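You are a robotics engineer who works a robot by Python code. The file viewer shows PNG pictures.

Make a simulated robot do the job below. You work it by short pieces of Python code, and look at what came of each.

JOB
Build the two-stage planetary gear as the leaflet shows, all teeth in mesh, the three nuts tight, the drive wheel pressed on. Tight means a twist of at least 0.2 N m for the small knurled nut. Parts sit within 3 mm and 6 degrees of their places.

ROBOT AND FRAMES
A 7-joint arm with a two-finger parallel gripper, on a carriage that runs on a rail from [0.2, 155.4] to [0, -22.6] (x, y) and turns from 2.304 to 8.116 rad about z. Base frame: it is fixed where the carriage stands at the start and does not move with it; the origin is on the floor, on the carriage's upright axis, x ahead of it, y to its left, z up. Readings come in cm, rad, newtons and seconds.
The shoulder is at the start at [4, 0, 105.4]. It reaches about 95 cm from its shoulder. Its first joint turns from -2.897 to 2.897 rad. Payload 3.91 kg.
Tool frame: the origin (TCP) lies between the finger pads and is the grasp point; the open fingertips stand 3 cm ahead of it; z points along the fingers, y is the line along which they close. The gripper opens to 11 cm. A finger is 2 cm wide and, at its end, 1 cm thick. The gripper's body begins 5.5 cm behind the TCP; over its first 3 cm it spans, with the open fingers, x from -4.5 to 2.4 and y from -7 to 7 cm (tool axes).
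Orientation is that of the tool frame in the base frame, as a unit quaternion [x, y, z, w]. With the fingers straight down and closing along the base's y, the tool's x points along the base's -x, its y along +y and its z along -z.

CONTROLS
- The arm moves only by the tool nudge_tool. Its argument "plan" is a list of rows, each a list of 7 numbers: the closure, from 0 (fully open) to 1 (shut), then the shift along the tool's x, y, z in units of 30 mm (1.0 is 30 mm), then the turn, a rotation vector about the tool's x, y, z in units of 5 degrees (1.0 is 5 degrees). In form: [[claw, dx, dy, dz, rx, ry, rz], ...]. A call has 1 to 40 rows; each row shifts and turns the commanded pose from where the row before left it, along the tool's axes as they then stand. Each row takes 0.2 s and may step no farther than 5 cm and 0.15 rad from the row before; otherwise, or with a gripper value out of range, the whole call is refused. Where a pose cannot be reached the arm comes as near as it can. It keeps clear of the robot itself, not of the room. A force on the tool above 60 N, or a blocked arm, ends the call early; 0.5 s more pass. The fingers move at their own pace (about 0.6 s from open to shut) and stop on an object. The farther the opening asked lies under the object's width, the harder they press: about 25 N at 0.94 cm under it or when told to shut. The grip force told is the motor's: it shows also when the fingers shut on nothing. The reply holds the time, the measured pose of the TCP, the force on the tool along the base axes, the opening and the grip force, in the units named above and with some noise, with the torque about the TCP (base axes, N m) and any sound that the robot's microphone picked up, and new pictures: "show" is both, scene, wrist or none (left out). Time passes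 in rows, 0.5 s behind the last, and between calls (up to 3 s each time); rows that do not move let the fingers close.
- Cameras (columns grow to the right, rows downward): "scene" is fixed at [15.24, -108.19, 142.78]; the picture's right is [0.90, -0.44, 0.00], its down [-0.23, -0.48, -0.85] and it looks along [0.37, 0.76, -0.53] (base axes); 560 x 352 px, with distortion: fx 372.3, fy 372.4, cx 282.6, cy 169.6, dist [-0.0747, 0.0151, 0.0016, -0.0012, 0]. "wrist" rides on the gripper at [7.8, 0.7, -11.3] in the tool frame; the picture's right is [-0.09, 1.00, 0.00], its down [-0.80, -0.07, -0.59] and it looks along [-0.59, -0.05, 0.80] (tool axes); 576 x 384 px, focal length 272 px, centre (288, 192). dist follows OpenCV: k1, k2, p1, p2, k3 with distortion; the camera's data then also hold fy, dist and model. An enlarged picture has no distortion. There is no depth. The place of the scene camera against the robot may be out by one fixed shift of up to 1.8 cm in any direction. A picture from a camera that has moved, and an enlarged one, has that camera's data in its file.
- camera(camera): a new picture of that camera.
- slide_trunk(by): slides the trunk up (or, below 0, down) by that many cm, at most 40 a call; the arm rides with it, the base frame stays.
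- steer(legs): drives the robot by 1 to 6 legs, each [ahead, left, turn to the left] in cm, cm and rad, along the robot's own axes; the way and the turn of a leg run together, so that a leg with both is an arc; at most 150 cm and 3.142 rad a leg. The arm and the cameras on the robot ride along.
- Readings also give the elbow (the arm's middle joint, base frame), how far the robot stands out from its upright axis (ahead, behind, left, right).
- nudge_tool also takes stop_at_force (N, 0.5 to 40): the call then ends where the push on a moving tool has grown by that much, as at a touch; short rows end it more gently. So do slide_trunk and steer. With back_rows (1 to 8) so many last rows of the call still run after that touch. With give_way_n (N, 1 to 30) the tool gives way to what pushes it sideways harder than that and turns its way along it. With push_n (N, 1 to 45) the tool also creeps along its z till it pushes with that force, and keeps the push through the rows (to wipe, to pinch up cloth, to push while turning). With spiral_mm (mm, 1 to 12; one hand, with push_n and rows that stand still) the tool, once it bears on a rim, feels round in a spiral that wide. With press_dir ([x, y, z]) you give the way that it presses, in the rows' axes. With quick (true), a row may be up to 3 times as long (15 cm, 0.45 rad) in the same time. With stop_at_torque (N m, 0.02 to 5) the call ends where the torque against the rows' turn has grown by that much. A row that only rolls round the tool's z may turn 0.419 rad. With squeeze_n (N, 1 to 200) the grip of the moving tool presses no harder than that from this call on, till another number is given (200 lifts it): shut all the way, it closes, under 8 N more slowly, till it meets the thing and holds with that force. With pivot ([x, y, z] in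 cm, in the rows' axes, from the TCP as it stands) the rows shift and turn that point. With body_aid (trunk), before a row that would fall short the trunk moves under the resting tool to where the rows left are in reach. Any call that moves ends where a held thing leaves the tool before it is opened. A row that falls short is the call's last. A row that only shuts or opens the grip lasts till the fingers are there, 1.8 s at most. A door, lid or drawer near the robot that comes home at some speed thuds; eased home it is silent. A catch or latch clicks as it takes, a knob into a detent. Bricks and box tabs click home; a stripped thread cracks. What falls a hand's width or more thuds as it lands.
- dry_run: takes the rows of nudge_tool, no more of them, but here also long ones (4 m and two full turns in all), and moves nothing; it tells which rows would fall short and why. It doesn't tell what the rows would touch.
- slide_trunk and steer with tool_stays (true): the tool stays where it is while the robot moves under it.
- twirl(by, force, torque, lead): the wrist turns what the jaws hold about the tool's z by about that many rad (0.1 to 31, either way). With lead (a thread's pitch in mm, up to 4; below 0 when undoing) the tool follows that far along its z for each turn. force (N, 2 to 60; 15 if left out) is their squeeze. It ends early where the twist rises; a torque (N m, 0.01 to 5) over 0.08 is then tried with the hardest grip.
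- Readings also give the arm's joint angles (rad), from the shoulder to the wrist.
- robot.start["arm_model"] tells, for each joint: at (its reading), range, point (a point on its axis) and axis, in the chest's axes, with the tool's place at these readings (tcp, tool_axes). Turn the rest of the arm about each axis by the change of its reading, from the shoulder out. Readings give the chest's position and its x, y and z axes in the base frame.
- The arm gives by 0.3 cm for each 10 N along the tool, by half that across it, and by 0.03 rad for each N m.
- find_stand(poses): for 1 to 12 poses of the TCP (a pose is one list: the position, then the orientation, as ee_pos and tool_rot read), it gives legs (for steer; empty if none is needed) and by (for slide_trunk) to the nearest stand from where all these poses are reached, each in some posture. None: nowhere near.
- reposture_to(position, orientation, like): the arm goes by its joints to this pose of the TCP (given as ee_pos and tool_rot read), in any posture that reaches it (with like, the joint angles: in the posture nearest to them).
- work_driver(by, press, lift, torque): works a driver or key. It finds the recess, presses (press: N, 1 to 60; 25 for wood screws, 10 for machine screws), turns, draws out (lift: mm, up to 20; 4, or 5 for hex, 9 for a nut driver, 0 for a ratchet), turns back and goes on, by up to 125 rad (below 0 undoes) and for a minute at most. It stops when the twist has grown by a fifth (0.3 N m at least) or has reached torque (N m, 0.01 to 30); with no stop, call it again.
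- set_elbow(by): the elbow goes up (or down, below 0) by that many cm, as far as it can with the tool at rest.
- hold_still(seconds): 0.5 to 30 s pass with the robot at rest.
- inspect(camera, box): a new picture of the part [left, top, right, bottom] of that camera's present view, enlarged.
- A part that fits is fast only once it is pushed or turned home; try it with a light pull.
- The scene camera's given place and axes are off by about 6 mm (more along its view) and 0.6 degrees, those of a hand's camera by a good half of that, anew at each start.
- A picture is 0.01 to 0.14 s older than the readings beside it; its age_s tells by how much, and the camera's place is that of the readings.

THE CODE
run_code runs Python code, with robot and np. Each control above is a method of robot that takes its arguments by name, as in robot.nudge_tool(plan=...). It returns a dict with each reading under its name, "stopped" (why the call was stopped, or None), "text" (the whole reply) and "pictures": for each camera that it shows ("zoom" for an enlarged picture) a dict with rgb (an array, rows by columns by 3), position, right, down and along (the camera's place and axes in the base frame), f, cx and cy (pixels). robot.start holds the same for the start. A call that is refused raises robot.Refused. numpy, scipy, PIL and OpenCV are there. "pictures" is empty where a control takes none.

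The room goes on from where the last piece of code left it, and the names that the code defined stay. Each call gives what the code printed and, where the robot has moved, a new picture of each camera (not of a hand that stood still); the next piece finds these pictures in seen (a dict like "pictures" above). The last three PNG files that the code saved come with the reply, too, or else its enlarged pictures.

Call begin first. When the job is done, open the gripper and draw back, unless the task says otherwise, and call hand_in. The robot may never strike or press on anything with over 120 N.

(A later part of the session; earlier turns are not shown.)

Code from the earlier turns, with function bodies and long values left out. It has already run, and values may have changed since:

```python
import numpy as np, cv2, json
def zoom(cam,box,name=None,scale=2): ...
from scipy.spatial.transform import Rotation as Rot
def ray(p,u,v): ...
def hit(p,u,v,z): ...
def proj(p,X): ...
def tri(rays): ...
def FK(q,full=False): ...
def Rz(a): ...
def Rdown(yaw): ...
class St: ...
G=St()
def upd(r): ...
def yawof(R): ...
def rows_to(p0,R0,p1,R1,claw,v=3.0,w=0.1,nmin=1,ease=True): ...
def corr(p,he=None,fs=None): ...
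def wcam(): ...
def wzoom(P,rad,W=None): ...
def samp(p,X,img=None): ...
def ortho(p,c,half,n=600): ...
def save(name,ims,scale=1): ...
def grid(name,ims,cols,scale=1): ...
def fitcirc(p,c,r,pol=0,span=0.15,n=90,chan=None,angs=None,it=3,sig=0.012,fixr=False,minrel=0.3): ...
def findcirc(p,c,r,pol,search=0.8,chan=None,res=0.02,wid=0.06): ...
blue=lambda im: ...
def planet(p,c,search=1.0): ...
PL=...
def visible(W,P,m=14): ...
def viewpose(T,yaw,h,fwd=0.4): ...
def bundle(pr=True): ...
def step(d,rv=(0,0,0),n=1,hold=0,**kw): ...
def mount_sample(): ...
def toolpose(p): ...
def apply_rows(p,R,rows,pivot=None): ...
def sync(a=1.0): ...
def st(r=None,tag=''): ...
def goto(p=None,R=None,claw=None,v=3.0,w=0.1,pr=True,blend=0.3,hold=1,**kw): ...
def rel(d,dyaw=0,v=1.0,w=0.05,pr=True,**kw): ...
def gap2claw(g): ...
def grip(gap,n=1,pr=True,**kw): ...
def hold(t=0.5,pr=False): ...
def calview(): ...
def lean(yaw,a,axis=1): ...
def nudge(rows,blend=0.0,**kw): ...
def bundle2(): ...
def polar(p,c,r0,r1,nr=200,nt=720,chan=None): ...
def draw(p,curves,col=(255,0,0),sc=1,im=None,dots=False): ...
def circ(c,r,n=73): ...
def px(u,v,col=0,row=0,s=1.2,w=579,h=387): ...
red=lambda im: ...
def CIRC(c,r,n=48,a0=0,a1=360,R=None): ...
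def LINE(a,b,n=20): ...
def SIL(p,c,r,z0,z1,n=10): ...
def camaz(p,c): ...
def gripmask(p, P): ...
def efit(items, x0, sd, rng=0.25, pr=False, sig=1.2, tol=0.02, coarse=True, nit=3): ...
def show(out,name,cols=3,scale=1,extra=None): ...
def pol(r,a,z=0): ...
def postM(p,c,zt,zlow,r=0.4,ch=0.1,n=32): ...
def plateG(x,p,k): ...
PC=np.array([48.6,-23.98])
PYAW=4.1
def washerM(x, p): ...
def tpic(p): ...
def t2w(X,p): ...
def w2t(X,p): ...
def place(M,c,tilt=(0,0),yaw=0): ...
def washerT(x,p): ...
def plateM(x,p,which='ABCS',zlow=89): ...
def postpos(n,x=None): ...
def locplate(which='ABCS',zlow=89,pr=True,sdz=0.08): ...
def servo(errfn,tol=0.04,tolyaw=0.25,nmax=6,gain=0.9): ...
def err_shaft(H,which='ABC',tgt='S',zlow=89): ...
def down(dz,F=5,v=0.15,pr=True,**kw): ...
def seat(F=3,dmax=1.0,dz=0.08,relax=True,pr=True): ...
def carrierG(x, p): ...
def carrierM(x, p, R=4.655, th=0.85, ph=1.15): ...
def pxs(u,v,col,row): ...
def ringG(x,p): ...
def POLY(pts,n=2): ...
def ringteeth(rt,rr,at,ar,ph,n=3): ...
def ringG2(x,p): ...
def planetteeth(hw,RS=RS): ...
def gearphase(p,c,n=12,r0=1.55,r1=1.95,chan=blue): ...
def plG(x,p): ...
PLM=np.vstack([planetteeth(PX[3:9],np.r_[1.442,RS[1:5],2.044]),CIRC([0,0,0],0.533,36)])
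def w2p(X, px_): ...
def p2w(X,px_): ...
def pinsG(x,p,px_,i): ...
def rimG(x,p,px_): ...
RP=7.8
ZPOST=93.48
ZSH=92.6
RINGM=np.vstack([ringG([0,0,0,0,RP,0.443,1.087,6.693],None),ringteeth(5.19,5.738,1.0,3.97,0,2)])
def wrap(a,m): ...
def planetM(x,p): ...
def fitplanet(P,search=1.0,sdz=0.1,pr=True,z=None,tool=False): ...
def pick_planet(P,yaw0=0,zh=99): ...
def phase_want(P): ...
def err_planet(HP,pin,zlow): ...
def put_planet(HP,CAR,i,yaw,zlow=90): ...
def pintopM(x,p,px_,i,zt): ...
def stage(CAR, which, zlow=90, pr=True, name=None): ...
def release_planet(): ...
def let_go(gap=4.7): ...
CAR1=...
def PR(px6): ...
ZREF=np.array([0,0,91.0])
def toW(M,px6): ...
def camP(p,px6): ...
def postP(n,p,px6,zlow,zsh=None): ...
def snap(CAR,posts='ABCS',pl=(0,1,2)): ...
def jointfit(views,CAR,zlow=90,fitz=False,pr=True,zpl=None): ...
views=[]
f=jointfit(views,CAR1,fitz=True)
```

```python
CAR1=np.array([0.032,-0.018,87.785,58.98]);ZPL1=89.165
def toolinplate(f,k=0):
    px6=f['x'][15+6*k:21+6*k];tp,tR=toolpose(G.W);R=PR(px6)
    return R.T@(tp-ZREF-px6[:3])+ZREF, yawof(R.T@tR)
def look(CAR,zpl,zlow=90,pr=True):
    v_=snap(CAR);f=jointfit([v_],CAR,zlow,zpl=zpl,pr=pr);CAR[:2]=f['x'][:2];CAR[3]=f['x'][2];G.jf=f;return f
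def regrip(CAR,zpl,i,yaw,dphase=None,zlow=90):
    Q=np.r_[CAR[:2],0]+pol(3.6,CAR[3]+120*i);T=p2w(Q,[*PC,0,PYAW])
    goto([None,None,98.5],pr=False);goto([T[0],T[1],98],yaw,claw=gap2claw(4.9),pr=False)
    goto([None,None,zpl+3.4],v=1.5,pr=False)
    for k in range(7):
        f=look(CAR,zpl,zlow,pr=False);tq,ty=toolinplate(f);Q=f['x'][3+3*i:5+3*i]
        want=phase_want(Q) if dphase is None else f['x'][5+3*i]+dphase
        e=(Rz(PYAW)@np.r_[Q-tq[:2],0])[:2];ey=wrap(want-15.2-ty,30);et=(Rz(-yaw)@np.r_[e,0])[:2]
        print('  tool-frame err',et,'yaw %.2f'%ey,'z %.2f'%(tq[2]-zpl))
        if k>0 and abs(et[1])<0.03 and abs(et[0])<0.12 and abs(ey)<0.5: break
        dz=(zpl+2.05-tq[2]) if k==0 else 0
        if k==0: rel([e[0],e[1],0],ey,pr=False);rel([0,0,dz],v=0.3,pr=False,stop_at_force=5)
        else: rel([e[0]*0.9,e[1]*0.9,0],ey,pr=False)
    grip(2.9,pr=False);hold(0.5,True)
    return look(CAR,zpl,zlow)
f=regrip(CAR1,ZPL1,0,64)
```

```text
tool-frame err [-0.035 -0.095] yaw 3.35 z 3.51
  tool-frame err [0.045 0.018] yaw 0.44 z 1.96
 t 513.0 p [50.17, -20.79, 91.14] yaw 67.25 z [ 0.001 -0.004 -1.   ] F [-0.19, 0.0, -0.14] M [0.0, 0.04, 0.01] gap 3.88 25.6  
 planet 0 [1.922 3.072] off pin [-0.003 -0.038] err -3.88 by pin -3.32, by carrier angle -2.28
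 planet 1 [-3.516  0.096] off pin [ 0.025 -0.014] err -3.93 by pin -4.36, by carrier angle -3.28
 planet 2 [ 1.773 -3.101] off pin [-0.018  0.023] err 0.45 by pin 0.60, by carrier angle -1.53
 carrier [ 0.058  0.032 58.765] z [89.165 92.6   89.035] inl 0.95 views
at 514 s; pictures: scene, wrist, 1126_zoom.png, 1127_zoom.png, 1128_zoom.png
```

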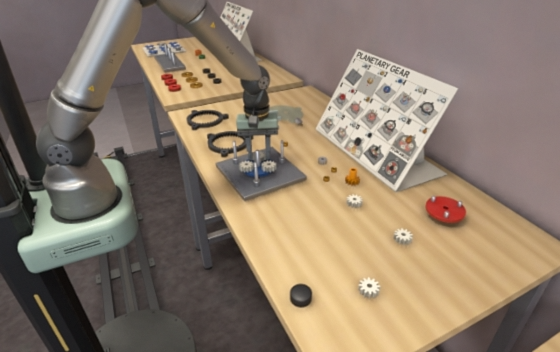

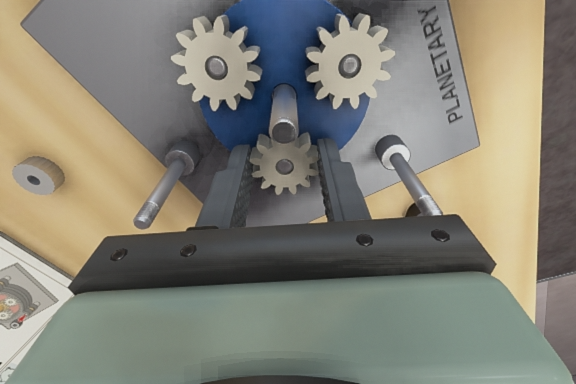

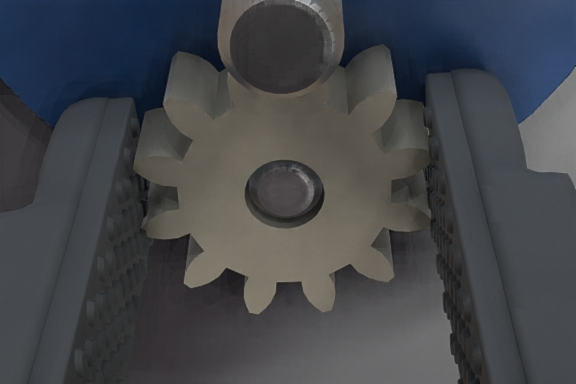

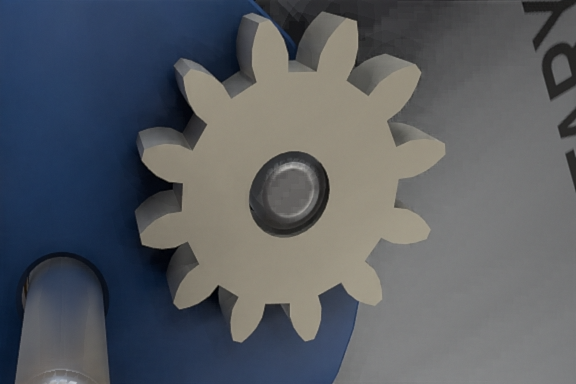

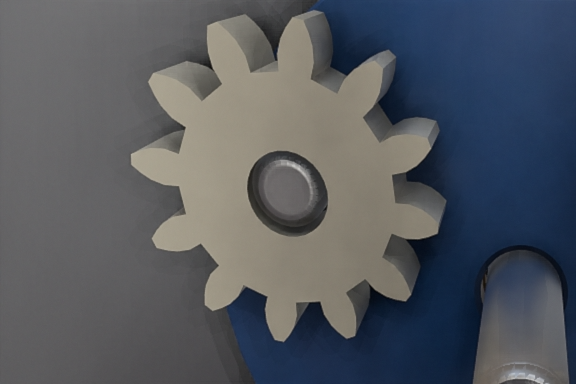

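```python
def ecent(f):
    x=f['x'];Q=np.array([x[3+3*i:5+3*i] for i in range(3)]);c=Q.mean(0)
    return np.array([wrap(x[5+3*i]-phase_want(Q[i]-c),30) for i in range(3)]),c
def tune(CAR,zpl,i,zlow=90,n=10,tol=0.6):
    f=G.jf
    for k in range(n):
        e,c=ecent(f);m=(e.sum()-e[i])/2;print('  e',e,'centre',c,'inl %.2f'%f['inl'],'F',G.last.get('mean force'))
        if abs(m)<tol and abs(e[i])<tol*0.8: return True
        d=0 if abs(m)<tol else -m/3
        t=pol(1,PYAW+CAR[3]+120*i+90)*np.radians(d)*3.6
        tw=-(e[i]+2*d);tw=tw if abs(tw)>0.3 else 0
        rel(t,tw,pr=False);f=look(CAR,zpl,zlow,pr=False)
    return False
tune(CAR1,ZPL1,0)
```

```text
e [-2.638 -3.165 -1.566] centre [0.06  0.022] inl 0.95 F [-0.06, 0.07, -0.15]
  e [-1.605 -3.239 -1.583] centre [0.059 0.02 ] inl 0.95 F [-0.02, 0.13, 0.13]
  e [ 0.661 -0.964  0.513] centre [0.03  0.034] inl 0.95 F [0.41, -0.09, -0.18]
  e [ 0.205 -0.945  0.556] centre [0.032 0.032] inl 0.95 F [0.19, -0.1, -0.05]
at 517 s; pictures: scene, wrist, 1151_zoom.png, 1152_zoom.png, 1153_zoom.png
```

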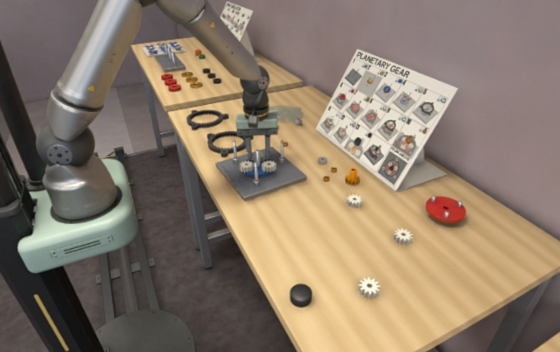

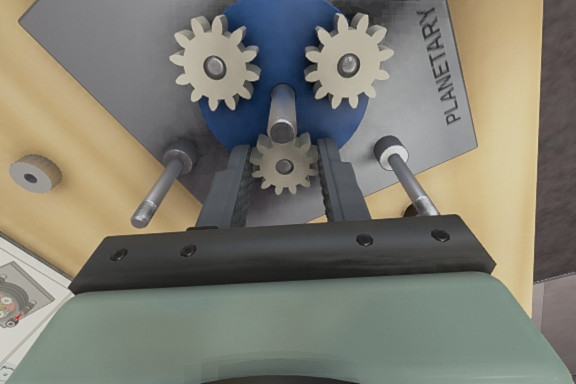

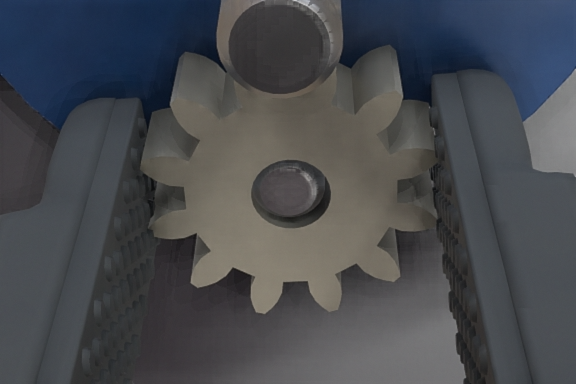

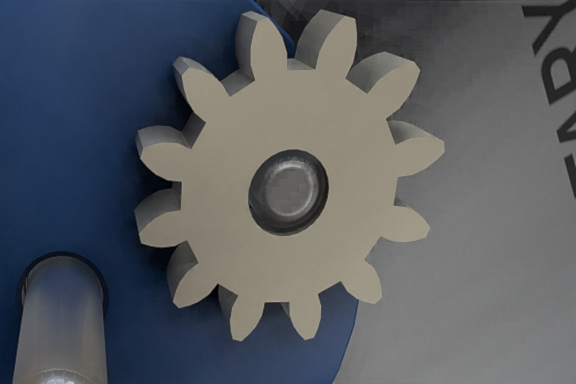

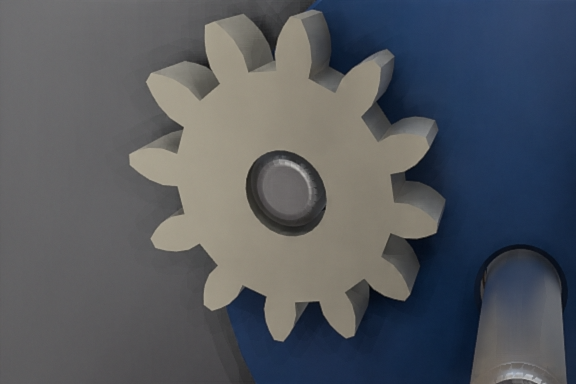

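```python
let_go(4.8)
views=[]
for yaw in (64,4,-56,-116):
    goto(np.r_[PC-pol(0.5,yaw)[:2],97.5],yaw,claw=0,pr=False);views.append(snap(CAR1))
    if yaw==4: zcol=[wzoom(postpos(n)*[1,1,0]+[0,0,87.7],1.8) for n in 'AB']
f=jointfit(views,CAR1,fitz=True,zpl=ZPL1);print(ecent(f));ST1=f['x'][:15].copy()
px6=f['x'][21:27]
def colM(x,p,n):
    c=pol(RP,120*'CBA'.index(n));a=camaz(camP(p,px6),c)
    return toW(np.vstack([CIRC(c+[0,0,x[0]],0.4,12,a-70,a+70),CIRC(c+[0,0,x[0]-0.04],x[1],24,a-130,a+130),CIRC(c+[0,0,x[2]],x[1],16,a-70,a+70)]),px6)
f=efit([(zcol[0],lambda x,p:colM(x,p,'A')),(zcol[1],lambda x,p:colM(x,p,'B'))],[87.8,1.0,86.5],[.15,.03,.1],pr=True);show(f,'a.png')
```

```text
planet 0 [1.807 3.09 ] off pin [-0.045 -0.008] err 0.29 by pin -0.80, by carrier angle -0.09
 planet 1 [-3.55   0.006] off pin [ 0.026 -0.022] err -0.24 by pin -0.96, by carrier angle -1.07
 planet 2 [ 1.784 -3.112] off pin [-0.011  0.026] err 1.42 by pin 1.33, by carrier angle 0.73
 carrier [ 0.024 -0.004 59.487] z [89.17  92.492 89.067] inl 0.96 views 
(array([ 0.765, -0.405,  1.113]), array([ 0.014, -0.005]))
fit [87.905  0.896 86.406] sd [0.011 0.003 0.02 ] inl 0.96 [(51, 52), (49, 52)]
at 532 s; pictures: scene, wrist, a.png
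```

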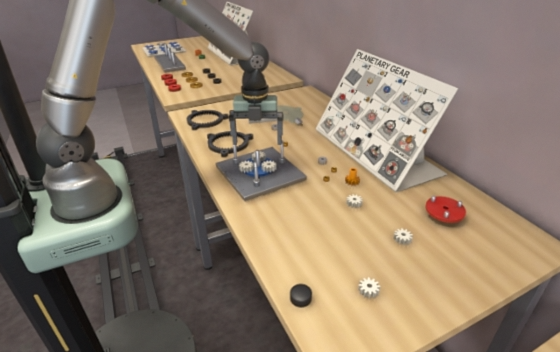

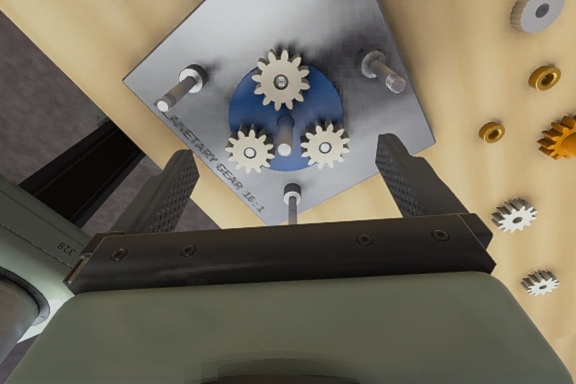

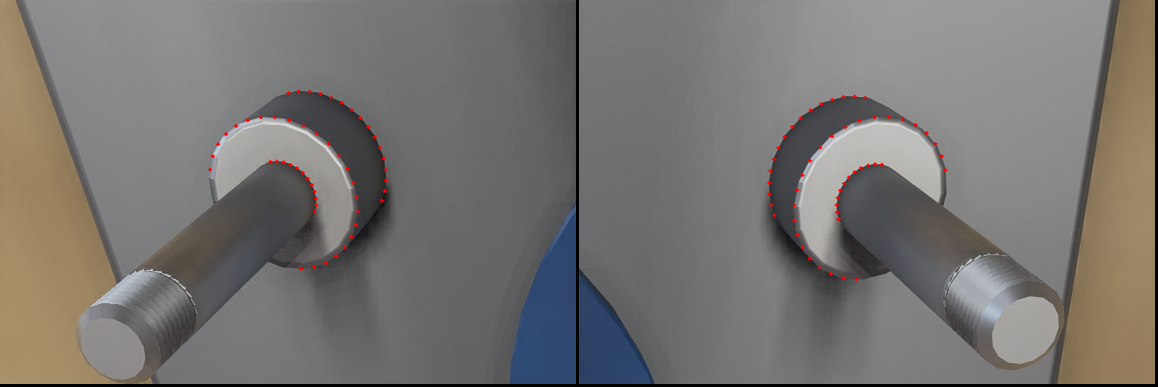

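```python
ZSH=92.55;ZCOL=87.9;ZPL=86.42
def ringM(x,p,th=None):
    M=place(RINGM,x,x[4:6] if len(x)>4 else (0,0),x[3])
    if th is not None:
        a=camaz(p,x)-x[3];B=ringteeth(5.19,5.738,1.0,3.97,0,2);B[:,2]=-th
        az=np.degrees(np.arctan2(B[:,1],B[:,0]));B=B[np.abs(wrap(az-a-180,360))<50]
        M=np.vstack([M,place(B,x,x[4:6] if len(x)>4 else (0,0),x[3])])
    return M
def ringpics(c,ang,tool=False):
    T=(lambda X:t2w(X,G.W)) if tool else (lambda X:X)
    zs=[wzoom(T(np.array(c[:3])+pol(6.3,ang+120*i)),3.5) for i in range(3) if gripmask(G.W,T(np.array(c[:3])+pol(5.0,ang+120*i))[None])[0]]
    zs.append(wzoom(T(np.array(c[:3])),8))
    return [tpic(z) for z in zs] if tool else zs
def pick_ring(c,ang):
    yaw=ang-90;T=c+pol(7.04,ang)
    goto([None,None,100],pr=False);goto([T[0],T[1],100],yaw,claw=gap2claw(5.4),pr=False)
    goto([None,None,95],pr=False);hold();wcam();zs=ringpics(c,ang)
    f=efit([(z,ringM) for z in zs],[*c,ang],[.1,.1,.08,.4],rng=0.3,pr=True)
    if f['inl']<0.6: return f,None
    c=f['x'][:3];ang=f['x'][3];T=c+pol(7.04,ang)
    goto([T[0],T[1],90.2],ang-90,v=1.5,pr=False);hold();wcam();zs=ringpics(c,ang)
    f=efit([(z,lambda x,p:ringM(x[:4],p,x[4])) for z in zs],[*c,ang,1.25],[.1,.1,.08,.3,.07],rng=0.3,pr=True)
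    if f['inl']<0.5: return f,None
    tp,tR=toolpose(G.W);e=(f['x'][:3]+pol(7.04,f['x'][3])-tp)[:2];ey=wrap(f['x'][3]-90-yawof(tR),360);print('off',e,ey)
    r=goto([G.cp[0]+e[0],G.cp[1]+e[1],88.2],Rz(ey)@G.cR,v=0.4,blend=0,stop_at_force=5,pr=False)
    if r['stopped']: st(r);return f,None
    grip(2.4,pr=False);hold(0.5,True);rel([0,0,3],v=0.7,pr=False);hold(0.5,True);wcam()
    return f,heldring()
def heldring(x0=(0,-7.04,-2.05,90,0,0)):
    zs=ringpics(x0,x0[3],True)
    return efit([(z,ringM) for z in zs],x0,[.1,.05,.1,.5,.7,.5],rng=0.3,pr=True,nit=4)
goto([47,-15,100],-40,pr=False)
f,h=pick_ring(np.array([46.84,-2.505,86.2]),121.95)
show(h or f,'a.png',2,1.1)
```

```text
fit [ 46.754  -2.438  86.168 122.032] sd [0.002 0.002 0.004 0.015] inl 0.85 [(91, 103), (113, 114), (87, 120), (347, 410)]
fit [ 46.891  -2.469  86.227 122.029   1.377] sd [0.002 0.002 0.004 0.015 0.006] inl 0.86 [(95, 106), (119, 121), (85, 117), (364, 424)]
off [ 0.099 -0.101] -0.08190237018129665
 t 546.5 p [43.1, 3.34, 88.26] yaw 32.05 z [ 0.001  0.002 -1.   ] F [0.38, -0.59, 0.23] M [0.09, 0.03, -0.03] gap 3.77 25.0  
 t 548.7 p [43.14, 3.52, 91.22] yaw 32.05 z [-0.002  0.006 -1.   ] F [-0.02, -0.02, -2.27] M [0.14, 0.08, -0.02] gap 3.77 25.3  
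fit [ 0.052 -6.994 -2.013 89.915 -0.076  0.078] sd [0.002 0.003 0.004 0.025 0.038 0.039] inl 0.91 [(104, 112), (134, 136), (34, 34), (266, 308)]
at 549 s; pictures: scene, wrist, a.png
```

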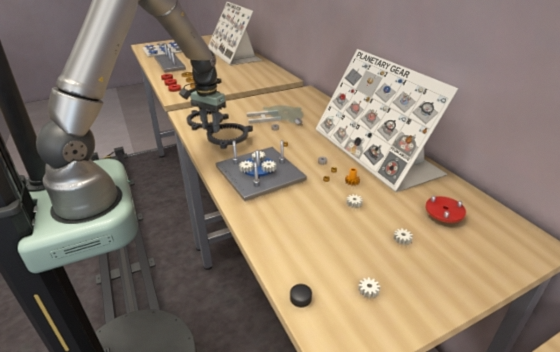

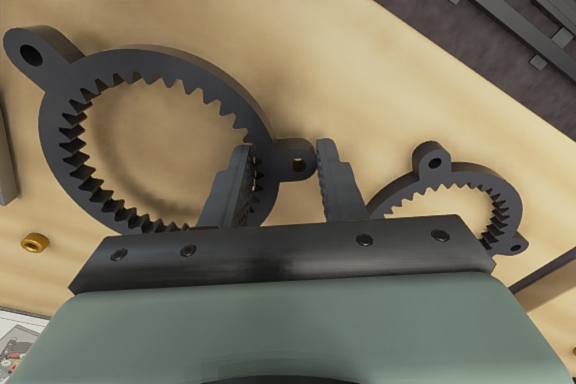

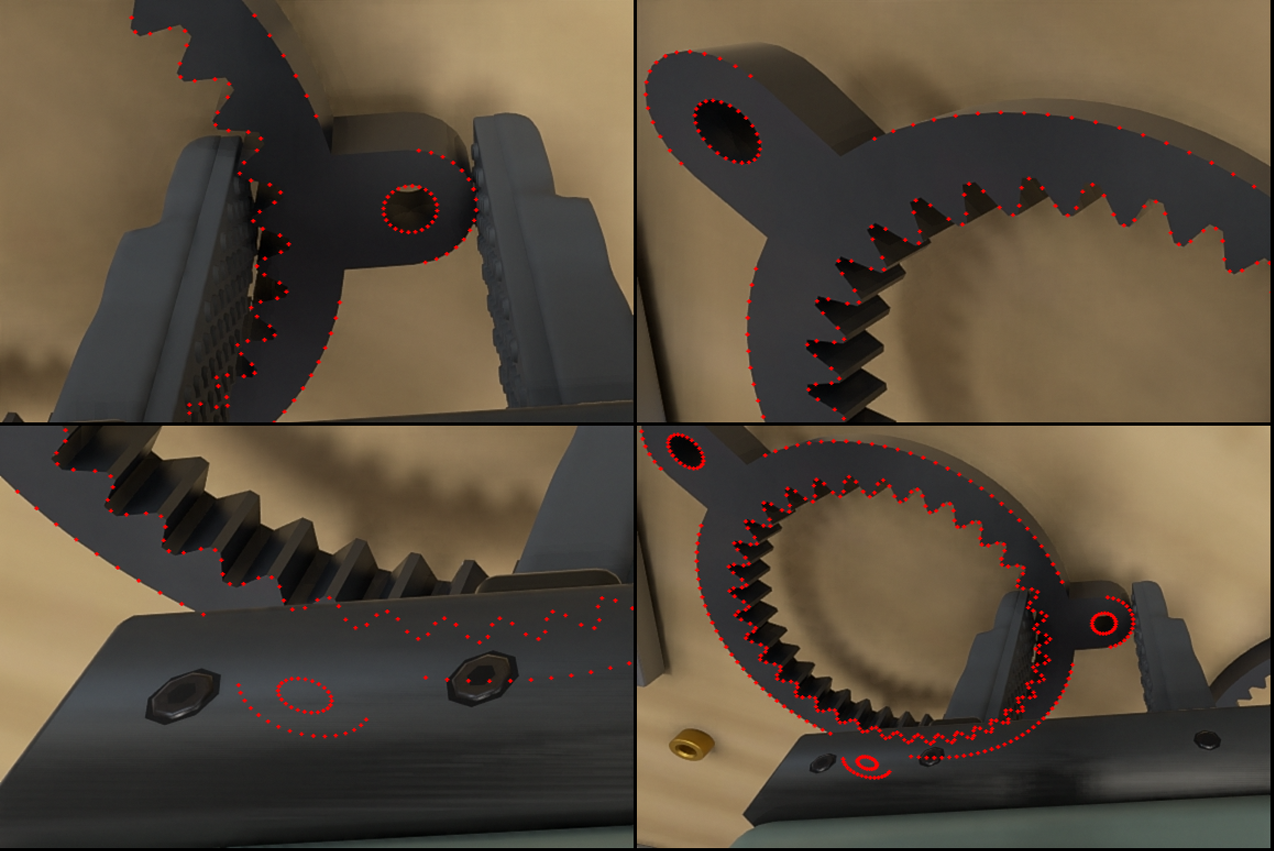

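```python
HR=h['x'];TH=1.35;PC=np.array([48.59,-24.0]);PYAW=4.16
def ring_target(HR,ear,px_=None):
    px_=[*PC,0,PYAW] if px_ is None else px_
    yaw=px_[3]+ear-HR[3];return np.array(px_[:2])-(Rz(yaw)@np.r_[HR[:2],0])[:2],yaw
T,yaw=ring_target(HR,120)
goto([None,None,101],v=2,pr=False);goto([T[0],T[1],101],yaw,v=2,pr=False);goto([None,None,99.0],v=1);hold();W=wcam()
zs={n:wzoom(postpos(n)-[0,0,1],3) for n in 'ABS'}
grid('a.png',[zs[n] for n in 'ABS']+[wzoom([*PC,90],9)],2,1.1)
```

```text
t 555.1 p [44.6, -18.25, 98.94] yaw 34.30 z [ 0.001  0.004 -1.   ] F [0.4, 0.1, -2.8] M [0.12, 0.06, 0.02] gap 3.77 25.7
at 556 s; pictures: scene, wrist, a.png
```

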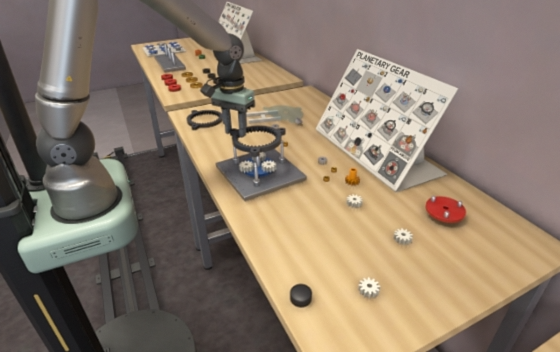

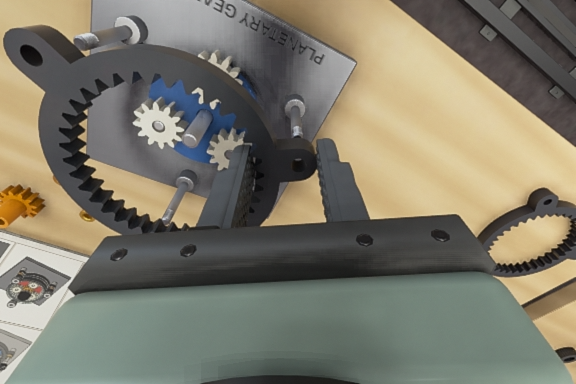

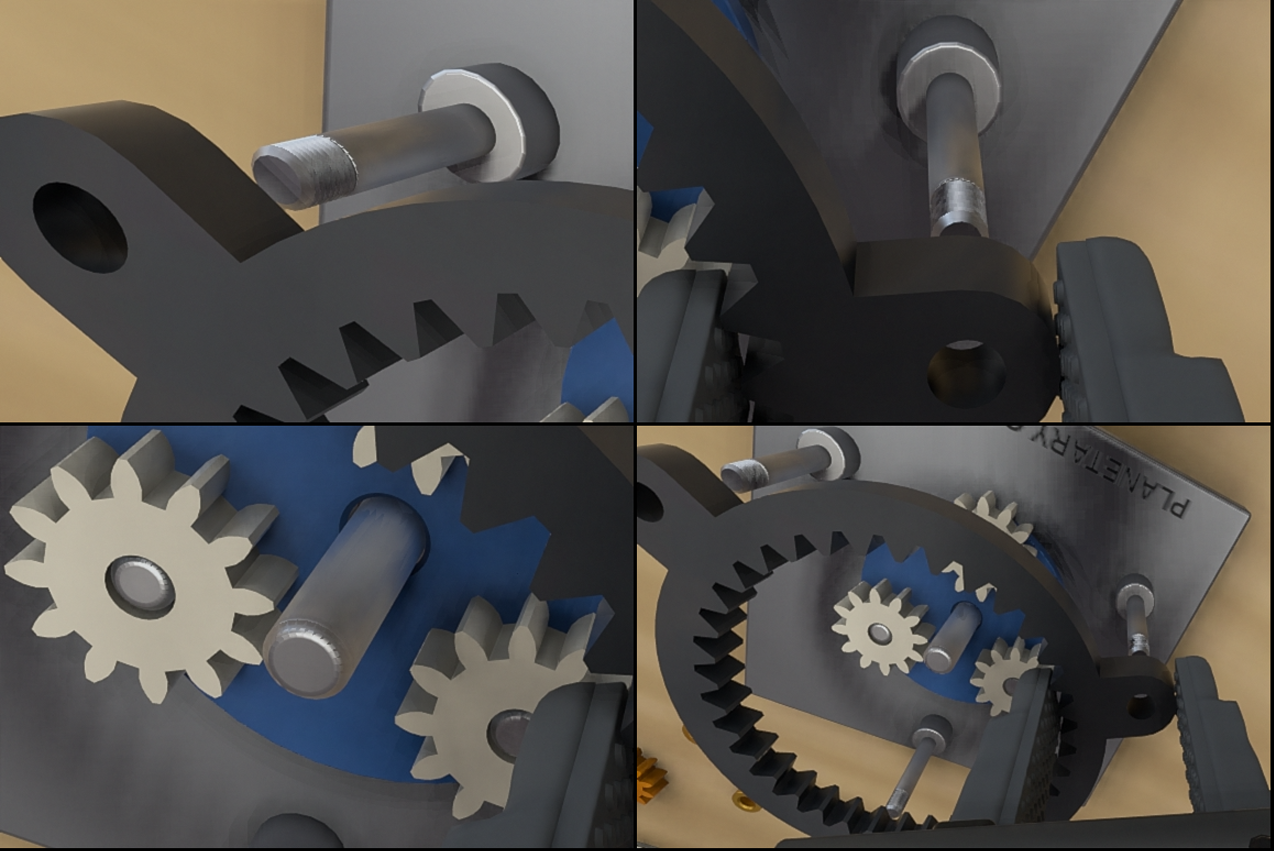

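```python
def collarP(n,p,px6,top=True):
    c=pol(RP,120*'CBA'.index(n));a=camaz(camP(p,px6),c)
    o=[CIRC(c+[0,0,ZPL],0.896,16,a-70,a+70)]
    if top: o+=[CIRC(c+[0,0,ZCOL],0.4,12,a-70,a+70),CIRC(c+[0,0,ZCOL-0.04],0.896,24,a-130,a+130)]
    return np.vstack(o)
def locplate6(feats,pr=False):
    # feats: list of (centre in plate frame, radius of view, fn(p,px6)->model in plate frame)
    items=[]
    for c,rad,fn in feats:
        P=p2w(c,[*PC,0,PYAW]);u=proj(G.W,P)[0]
        if gripmask(G.W,P[None])[0] and -20<u[0]<596 and -20<u[1]<384:
            items.append((wzoom(P,rad),lambda x,p,fn=fn:toW(fn(p,x),x)))
    return efit(items,[*PC,0,PYAW,0,0],[.1,.1,.08,.15,.1,.1],rng=0.35,pr=pr,nit=4)
def feats_ring1(tops=''):
    F=[]
    for n in 'ABC':
        c=pol(RP,120*'CBA'.index(n))
        F.append((c+[0,0,89.8],3.3,lambda p,x,n=n,c=c:np.vstack([collarP(n,p,x),SIL(camP(p,x),c,0.4,88.3,91.5,14)]+([postP(n,p,x,92)] if n in tops else []))))
    F.append((np.array([0,0,91.]),2.5,lambda p,x:postP('S',p,x,89.5)))
    return F
def plate_rel(X,px6): return PR(px6).T@(np.array(X)-ZREF-px6[:3])+ZREF
def err_ring(HR,ear,feats,goal=(0,0,0),TH=TH):
    f=locplate6(feats);G.pf=f;px6=f['x']
    holes=place(np.array([np.r_[pol(RP,120*i,-TH),1,0,0] for i in range(3)]),HR,HR[4:6],HR[3])[:,:3]
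    Q=np.array([plate_rel(t2w(hh,G.W),px6) for hh in holes]);c=Q.mean(0)
    ang=np.mean([wrap(np.degrees(np.arctan2(*(Q[i]-c)[1::-1]))-ear-120*i,360) for i in range(3)])
    print('  ring centre',c,'ang %.2f'%ang,'hole z',Q[:,2],'inl %.2f'%f['inl'],end='');G.ringc=np.r_[c,ang]
    ey=goal[2]-ang;e=Rz(px6[3])@np.r_[goal[0]-c[0],goal[1]-c[1],0]
    arm=t2w([HR[0],HR[1],0],G.W)-toolpose(G.W)[0];e=e-(Rz(ey)@arm-arm)
    return e[:2],ey
wcam();f=locplate6(feats_ring1('AC'),True);f2=locplate6(feats_ring1(''),True);show(f,'b.png',2,1)
err_ring(HR,120,feats_ring1('AC'))
goto([None,None,93.48+0.4+3.36],v=0.7,blend=0);hold();wcam();h=heldring(HR);HR=h['x']
ok=servo(lambda:err_ring(HR,120,feats_ring1('')),tol=0.045,tolyaw=0.2,nmax=8);print(ok)
show(G.pf,'a.png',2,1)
```

```text
fit [ 48.548 -23.959  -0.037   4.161  -0.017   0.053] sd [0.003 0.002 0.006 0.019 0.038 0.033] inl 0.87 [(129, 148), (73, 80), (132, 148), (38, 52)]
fit [ 48.549 -23.959  -0.038   4.159  -0.029   0.059] sd [0.004 0.003 0.008 0.021 0.046 0.044] inl 0.85 [(62, 80), (73, 80), (76, 80), (37, 52)]
  ring centre [ 0.007 -0.033 95.64 ] ang -0.07 hole z [95.633 95.626 95.661] inl 0.86 t 557.0 p [44.62, -18.22, 97.25] yaw 34.30 z [ 0.001  0.004 -1.   ] F [-0.6, -0.1, -2.6] M [0.16, 0.1, -0.02] gap 3.77 24.5  
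fit [ 0.052 -6.994 -2.015 89.93  -0.064  0.052] sd [0.002 0.003 0.004 0.026 0.039 0.04 ] inl 0.90 [(96, 112), (136, 137), (33, 33), (264, 307)]
  ring centre [ 0.055 -0.029 93.859] ang -0.06 hole z [93.853 93.838 93.888] inl 0.86  err [-0.063  0.021] yaw 0.06
  ring centre [ 0.055 -0.029 93.859] ang -0.06 hole z [93.852 93.837 93.888] inl 0.89  err [-0.063  0.021] yaw 0.06
  ring centre [-0.032  0.037 93.895] ang -0.05 hole z [93.893 93.873 93.918] inl 0.87  err [ 0.029 -0.038] yaw 0.05
  ring centre [-0.085 -0.035 93.925] ang -0.06 hole z [93.922 93.905 93.947] inl 0.86  err [0.077 0.037] yaw 0.06
  ring centre [ 0.003 -0.074 93.853] ang -0.05 hole z [93.854 93.829 93.875] inl 0.86  err [-0.013  0.07 ] yaw 0.05
  ring centre [ 0.048  0.031 93.883] ang -0.05 hole z [93.885 93.862 93.902] inl 0.85  err [-0.051 -0.038] yaw 0.05
  ring centre [ 0.    -0.021 93.843] ang -0.05 hole z [93.844 93.821 93.864] inl 0.86  err [-0.007  0.018] yaw 0.05
True
at 564 s; pictures: scene, wrist, b.png, a.png
```

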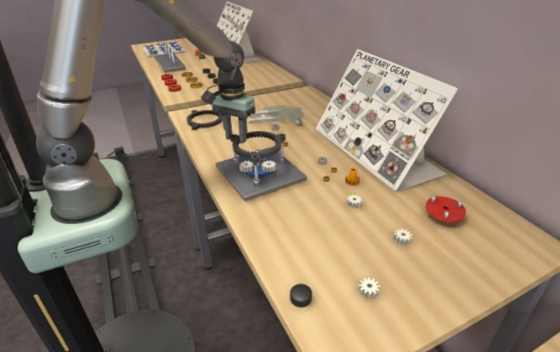

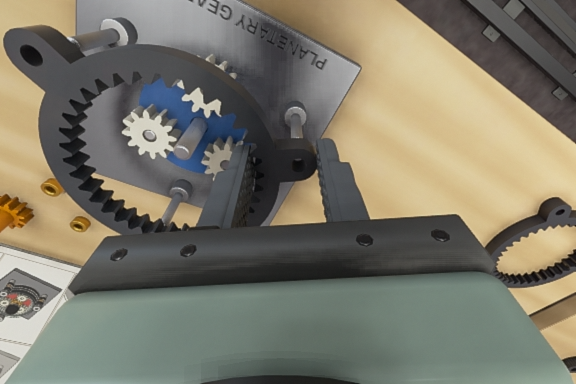

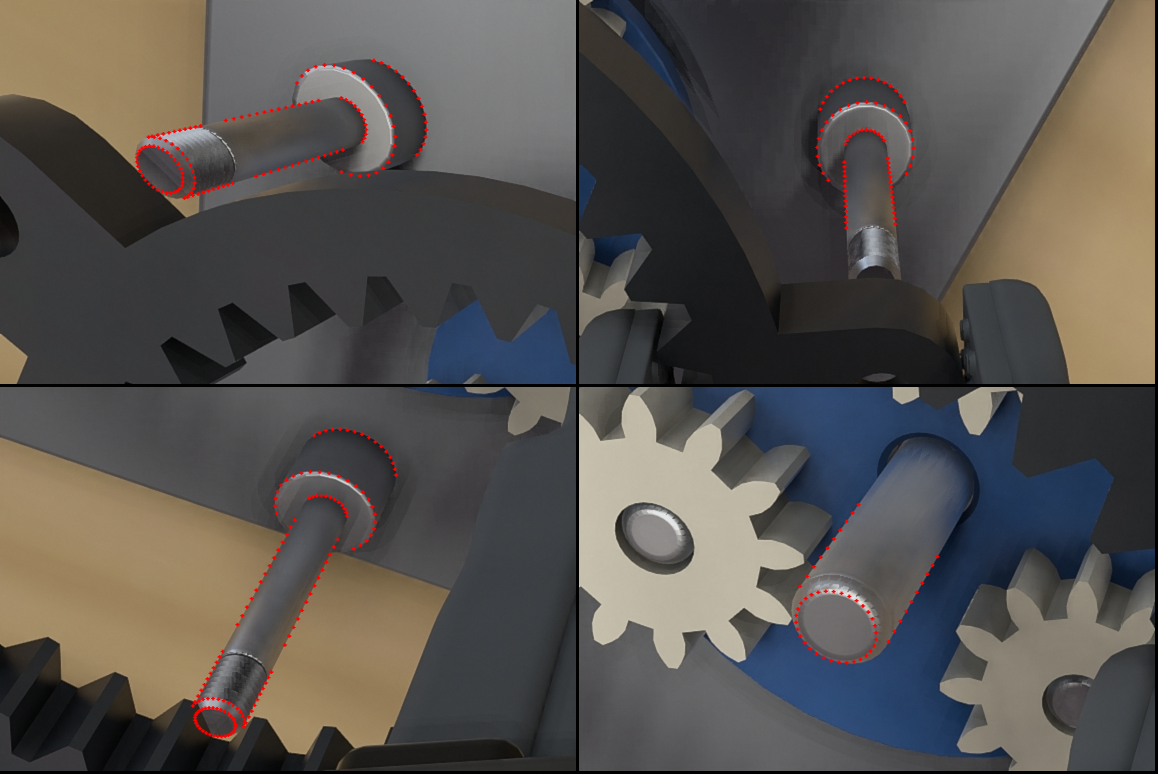

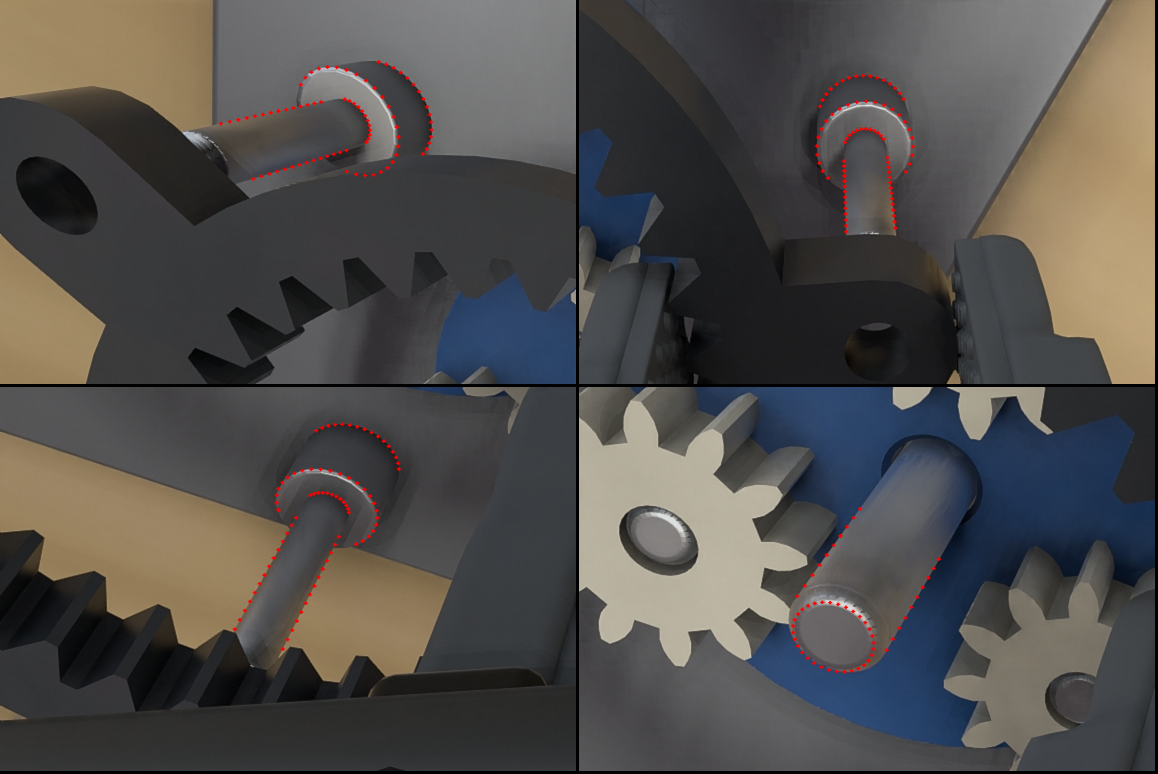

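```python
s_=down(1.2,4,0.1)
if not s_:
    s_=down(G.cp[2]-(89.17+0.25+3.36),7,0.25)
hold();wcam();h=heldring(HR);err_ring(h['x'],120,feats_ring1('ABC'))
show(G.pf,'a.png',2,1)
```

```text
down: z 96.16 (aim 96.04) xy [ 44.6  -18.21] F [0.05, -0.14, -1.97] M [0.1, 0.1, 0.03] gap 3.77 
down: z 92.76 (aim 92.78) xy [ 44.7 -18.2] F [0.22, -0.69, -2.09] M [0.1, 0.06, 0.03] gap 3.77 
fit [ 0.056 -6.993 -2.016 89.948 -0.049  0.128] sd [0.003 0.003 0.004 0.026 0.039 0.043] inl 0.83 [(92, 112), (122, 137), (33, 33), (241, 308)]
  ring centre [-0.02   0.064 89.433] ang -0.00 hole z [89.429 89.425 89.444] inl 0.67
at 573 s; pictures: scene, wrist, a.png
```

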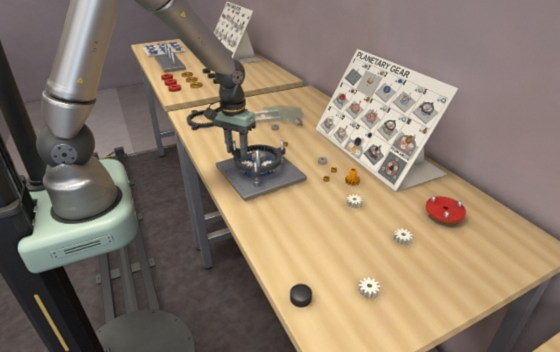

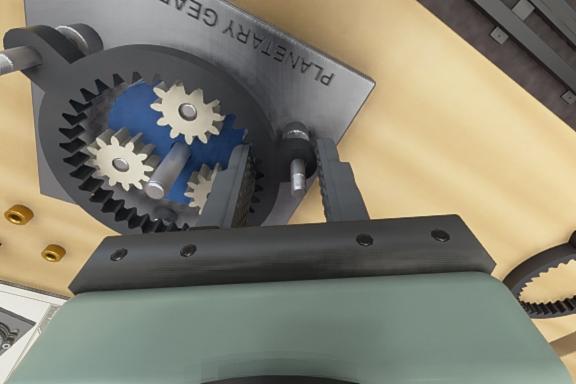

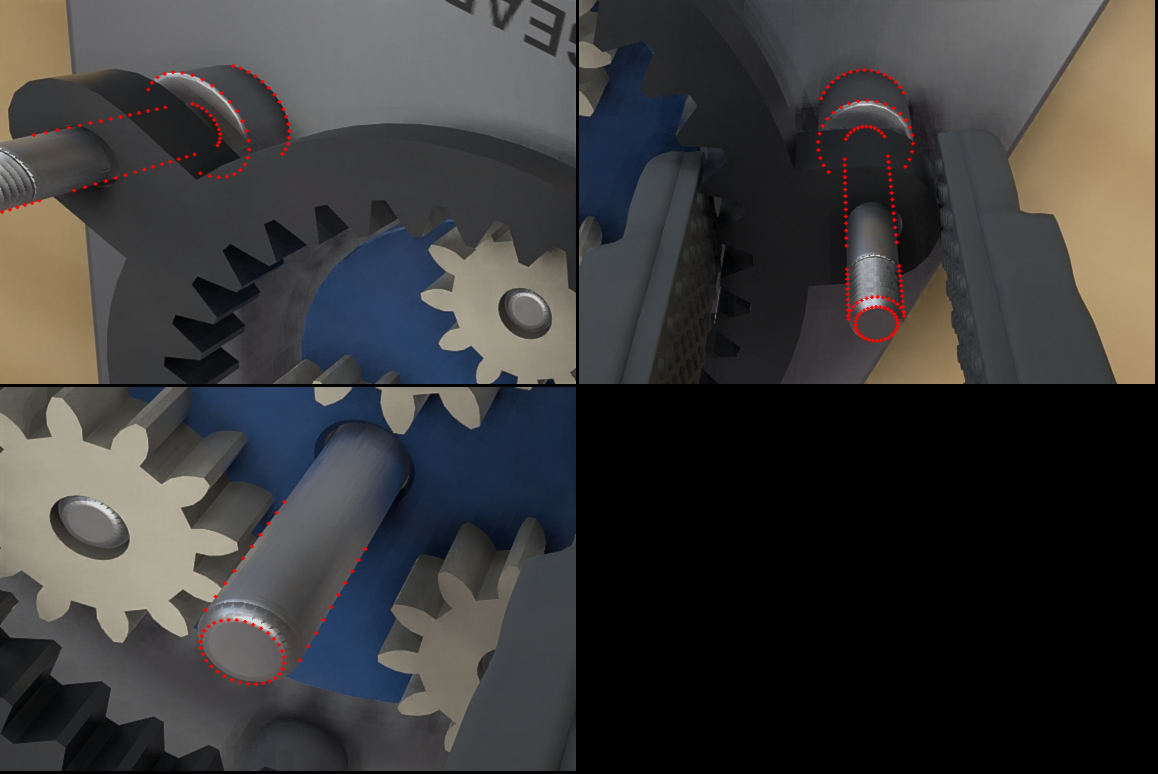

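```python
HR=h['x']
ok=servo(lambda:err_ring(HR,120,feats_ring1('ABC'),goal=(0.02,0.01,0.1)),tol=0.035,tolyaw=0.2,nmax=6,gain=0.7);print(ok)
s_=down(1.2,3.5,0.08)
wcam();save('a.png',wzoom([*PC,89],7.5),2)
```

```text
ring centre [-0.02   0.064 89.433] ang -0.00 hole z [89.429 89.425 89.443] inl 0.66  err [ 0.034 -0.058] yaw 0.10
  ring centre [-0.064 -0.003 89.451] ang -0.02 hole z [89.446 89.444 89.464] inl 0.65  err [0.071 0.011] yaw 0.12
  ring centre [ 0.042  0.024 89.424] ang 0.22 hole z [89.406 89.404 89.461] inl 0.66  err [-0.009 -0.008] yaw -0.12
True
down: z 92.33 (aim 92.31) xy [ 44.56 -18.21] F [-1.15, -1.71, -1.8] M [0.07, 0.11, -0.17] gap 3.77 STOP stopped in row 10: the force on the tool chan
at 578 s; pictures: scene, wrist, a.png
```

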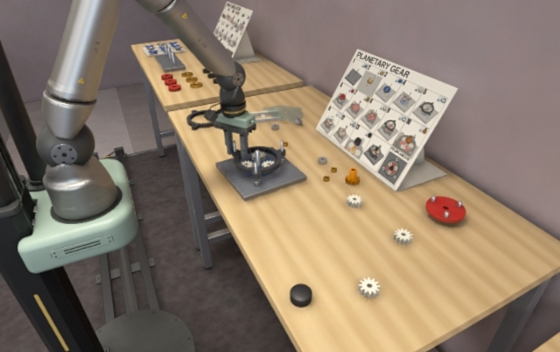

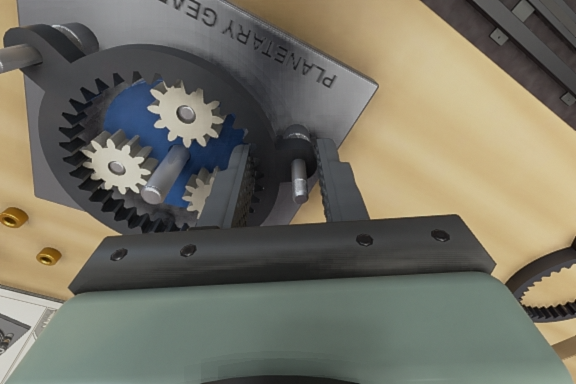

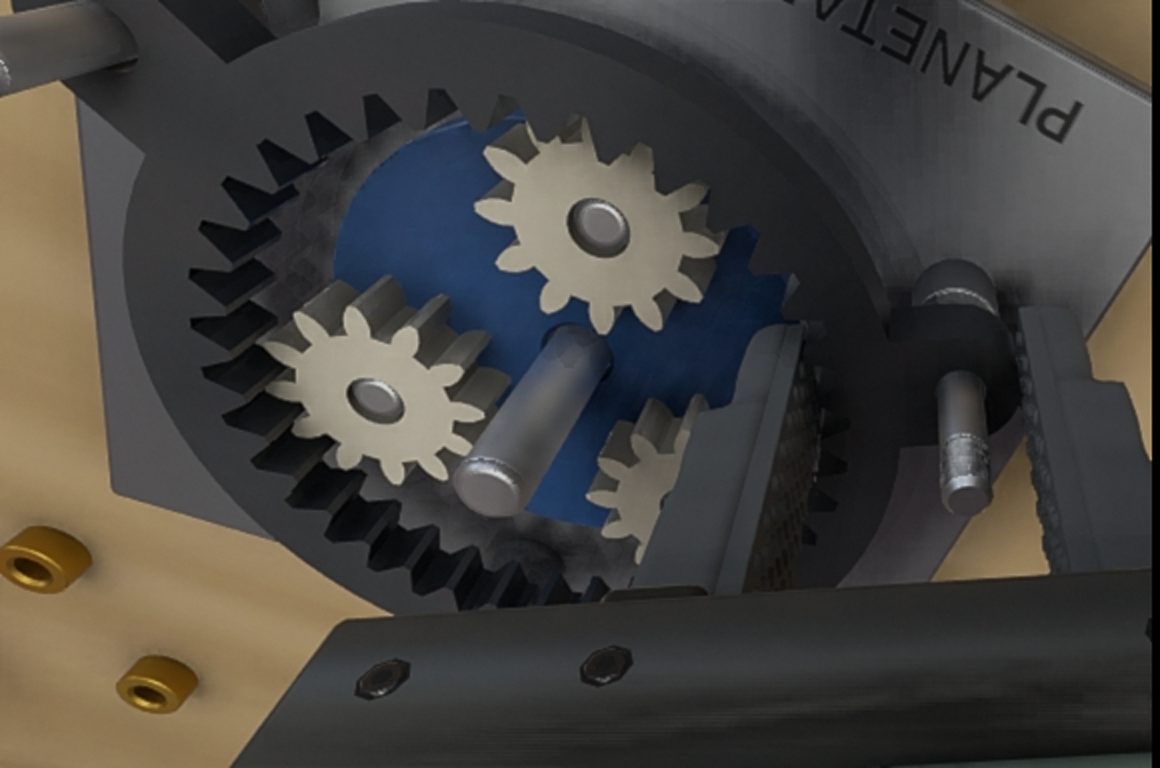

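```python
rel([-0.02,-0.03,0],pr=False);hold(0.6,True)
seat(1.5,1.5,0.1)
hold();wcam();h=heldring(HR);err_ring(h['x'],120,feats_ring1('ABC'));st()
save('a.png',wzoom([*PC,89],7.5),2)
```

```text
t 579.8 p [44.54, -18.23, 92.3] yaw 34.55 z [ 0.005  0.004 -1.   ] F [-0.59, -1.35, -2.27] M [0.05, 0.11, -0.18] gap 3.77 25.4  
seat [(92.29, [-0.48, -0.61, -1.64]), (92.23, [-0.52, -0.61, -1.84]), (91.98, [-0.15, -0.63, -1.98]), (91.92, [-0.04, -0.73, -1.97]), (91.79, [-0.07, -0.45, -1.67]), (91.68, [-0.07, -0.1, -2.28]), (91.65, [-0.36, -0.62, -1.97]), (91.45, [-1.09, -1.0, -2.13]), (91.46, [-1.01, -1.01, -1.73]), (91.25, [-0.09, -0.69, -1.58]), (91.24, [-0.25, -0.29, 2.05])]
fit [ 0.035 -6.993 -2.023 89.743  0.09   0.255] sd [0.003 0.003 0.005 0.027 0.042 0.046] inl 0.78 [(87, 112), (111, 137), (33, 34), (231, 308)]
  ring centre [ 0.032  0.022 87.951] ang 0.30 hole z [87.952 87.943 87.956] inl 0.65 t 592.4 p [44.61, -18.25, 91.23] yaw 34.66 z [ 0.006  0.002 -1.   ] F [-0.53, -0.02, 2.71] M [0.02, 0.07, -0.07] gap 3.77 24.7
at 592 s; pictures: scene, wrist, a.png
```

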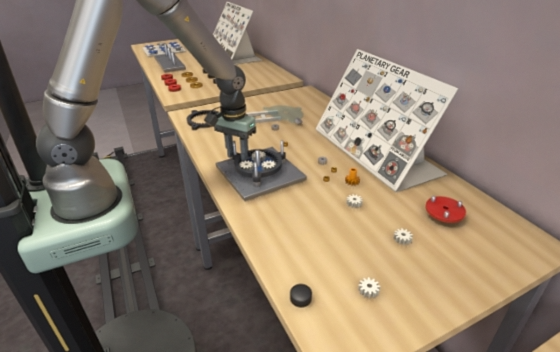

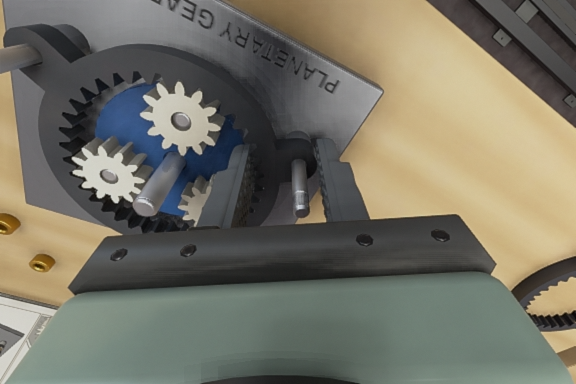

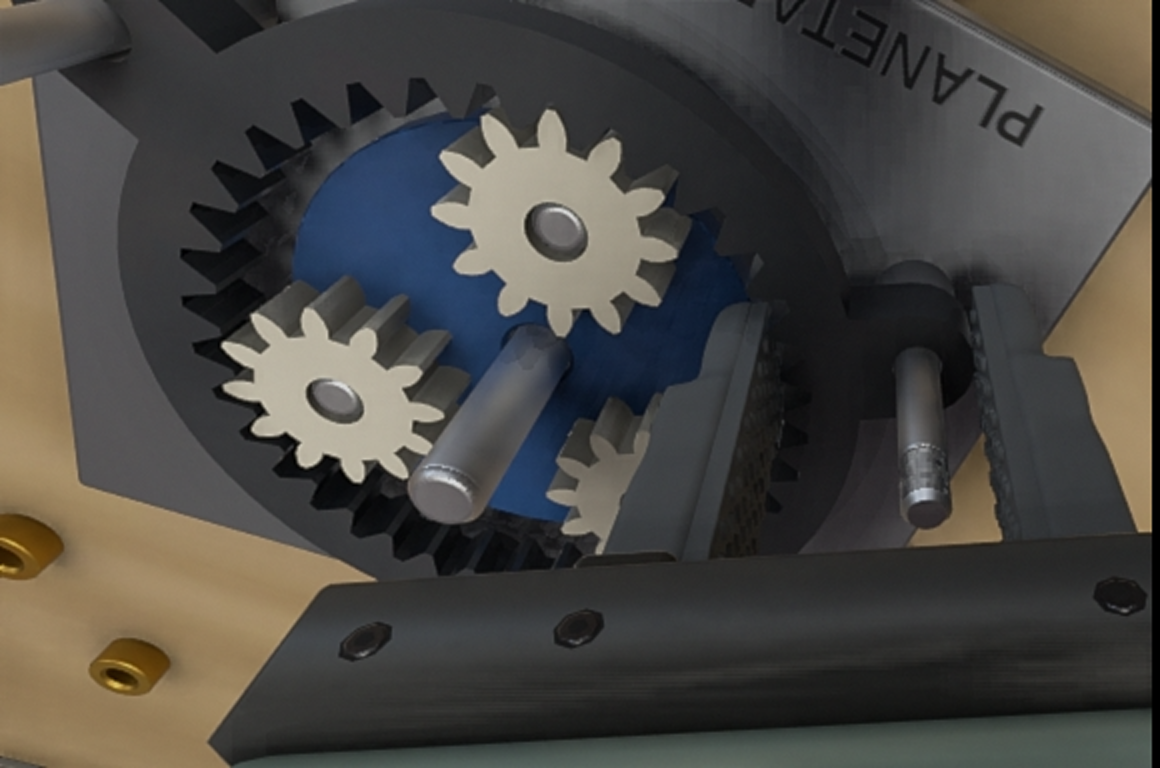

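```python
grip(4.5,pr=False);hold(0.5,True);rel([0,0,1.8],v=0.5,pr=False);goto([None,None,99],v=2,blend=0,pr=False)
views=[];ims=[]
for yaw in (4,-56):
    goto(np.r_[PC-pol(0.5,yaw)[:2],97.5],yaw,claw=0,pr=False);views.append(snap(CAR1));ims.append(wzoom([*PC,89],8))
f=jointfit(views,CAR1,zlow=90,fitz=True,zpl=ZPL1);ST1=f['x'][:15].copy()
px6=f['x'][21:27]
fr=efit([(ims[1],lambda x,p:toW(place(RINGM,x,x[4:6],x[3]),px6))],[0,0,89.25,0,0,0],[.04,.04,.1,.3,.3,.3],pr=True)
grid('a.png',ims,2,1.3)
```

```text
t 593.5 p [44.63, -18.22, 91.21] yaw 34.66 z [ 0.006  0.002 -1.   ] F [-0.14, -0.49, -0.01] M [0.05, 0.02, -0.01] gap 4.48 0.0  
 planet 0 [1.808 3.091] off pin [-0.039  0.014] err 0.30 by pin -1.00, by carrier angle -0.18
 planet 1 [-3.549  0.006] off pin [ 0.035 -0.007] err -0.23 by pin -0.43, by carrier angle -1.15
 planet 2 [ 1.785 -3.111] off pin [-0.001  0.047] err 1.46 by pin 0.75, by carrier angle 0.65
 carrier [ 0.016 -0.023 59.443] z [89.172 92.491 89.028] inl 0.96 views 
fit [ 0.039  0.022 89.277  0.233  0.067  0.001] sd [0.003 0.003 0.008 0.028 0.069 0.066] inl 0.81 [(311, 386)]
at 602 s; pictures: scene, wrist, a.png
```

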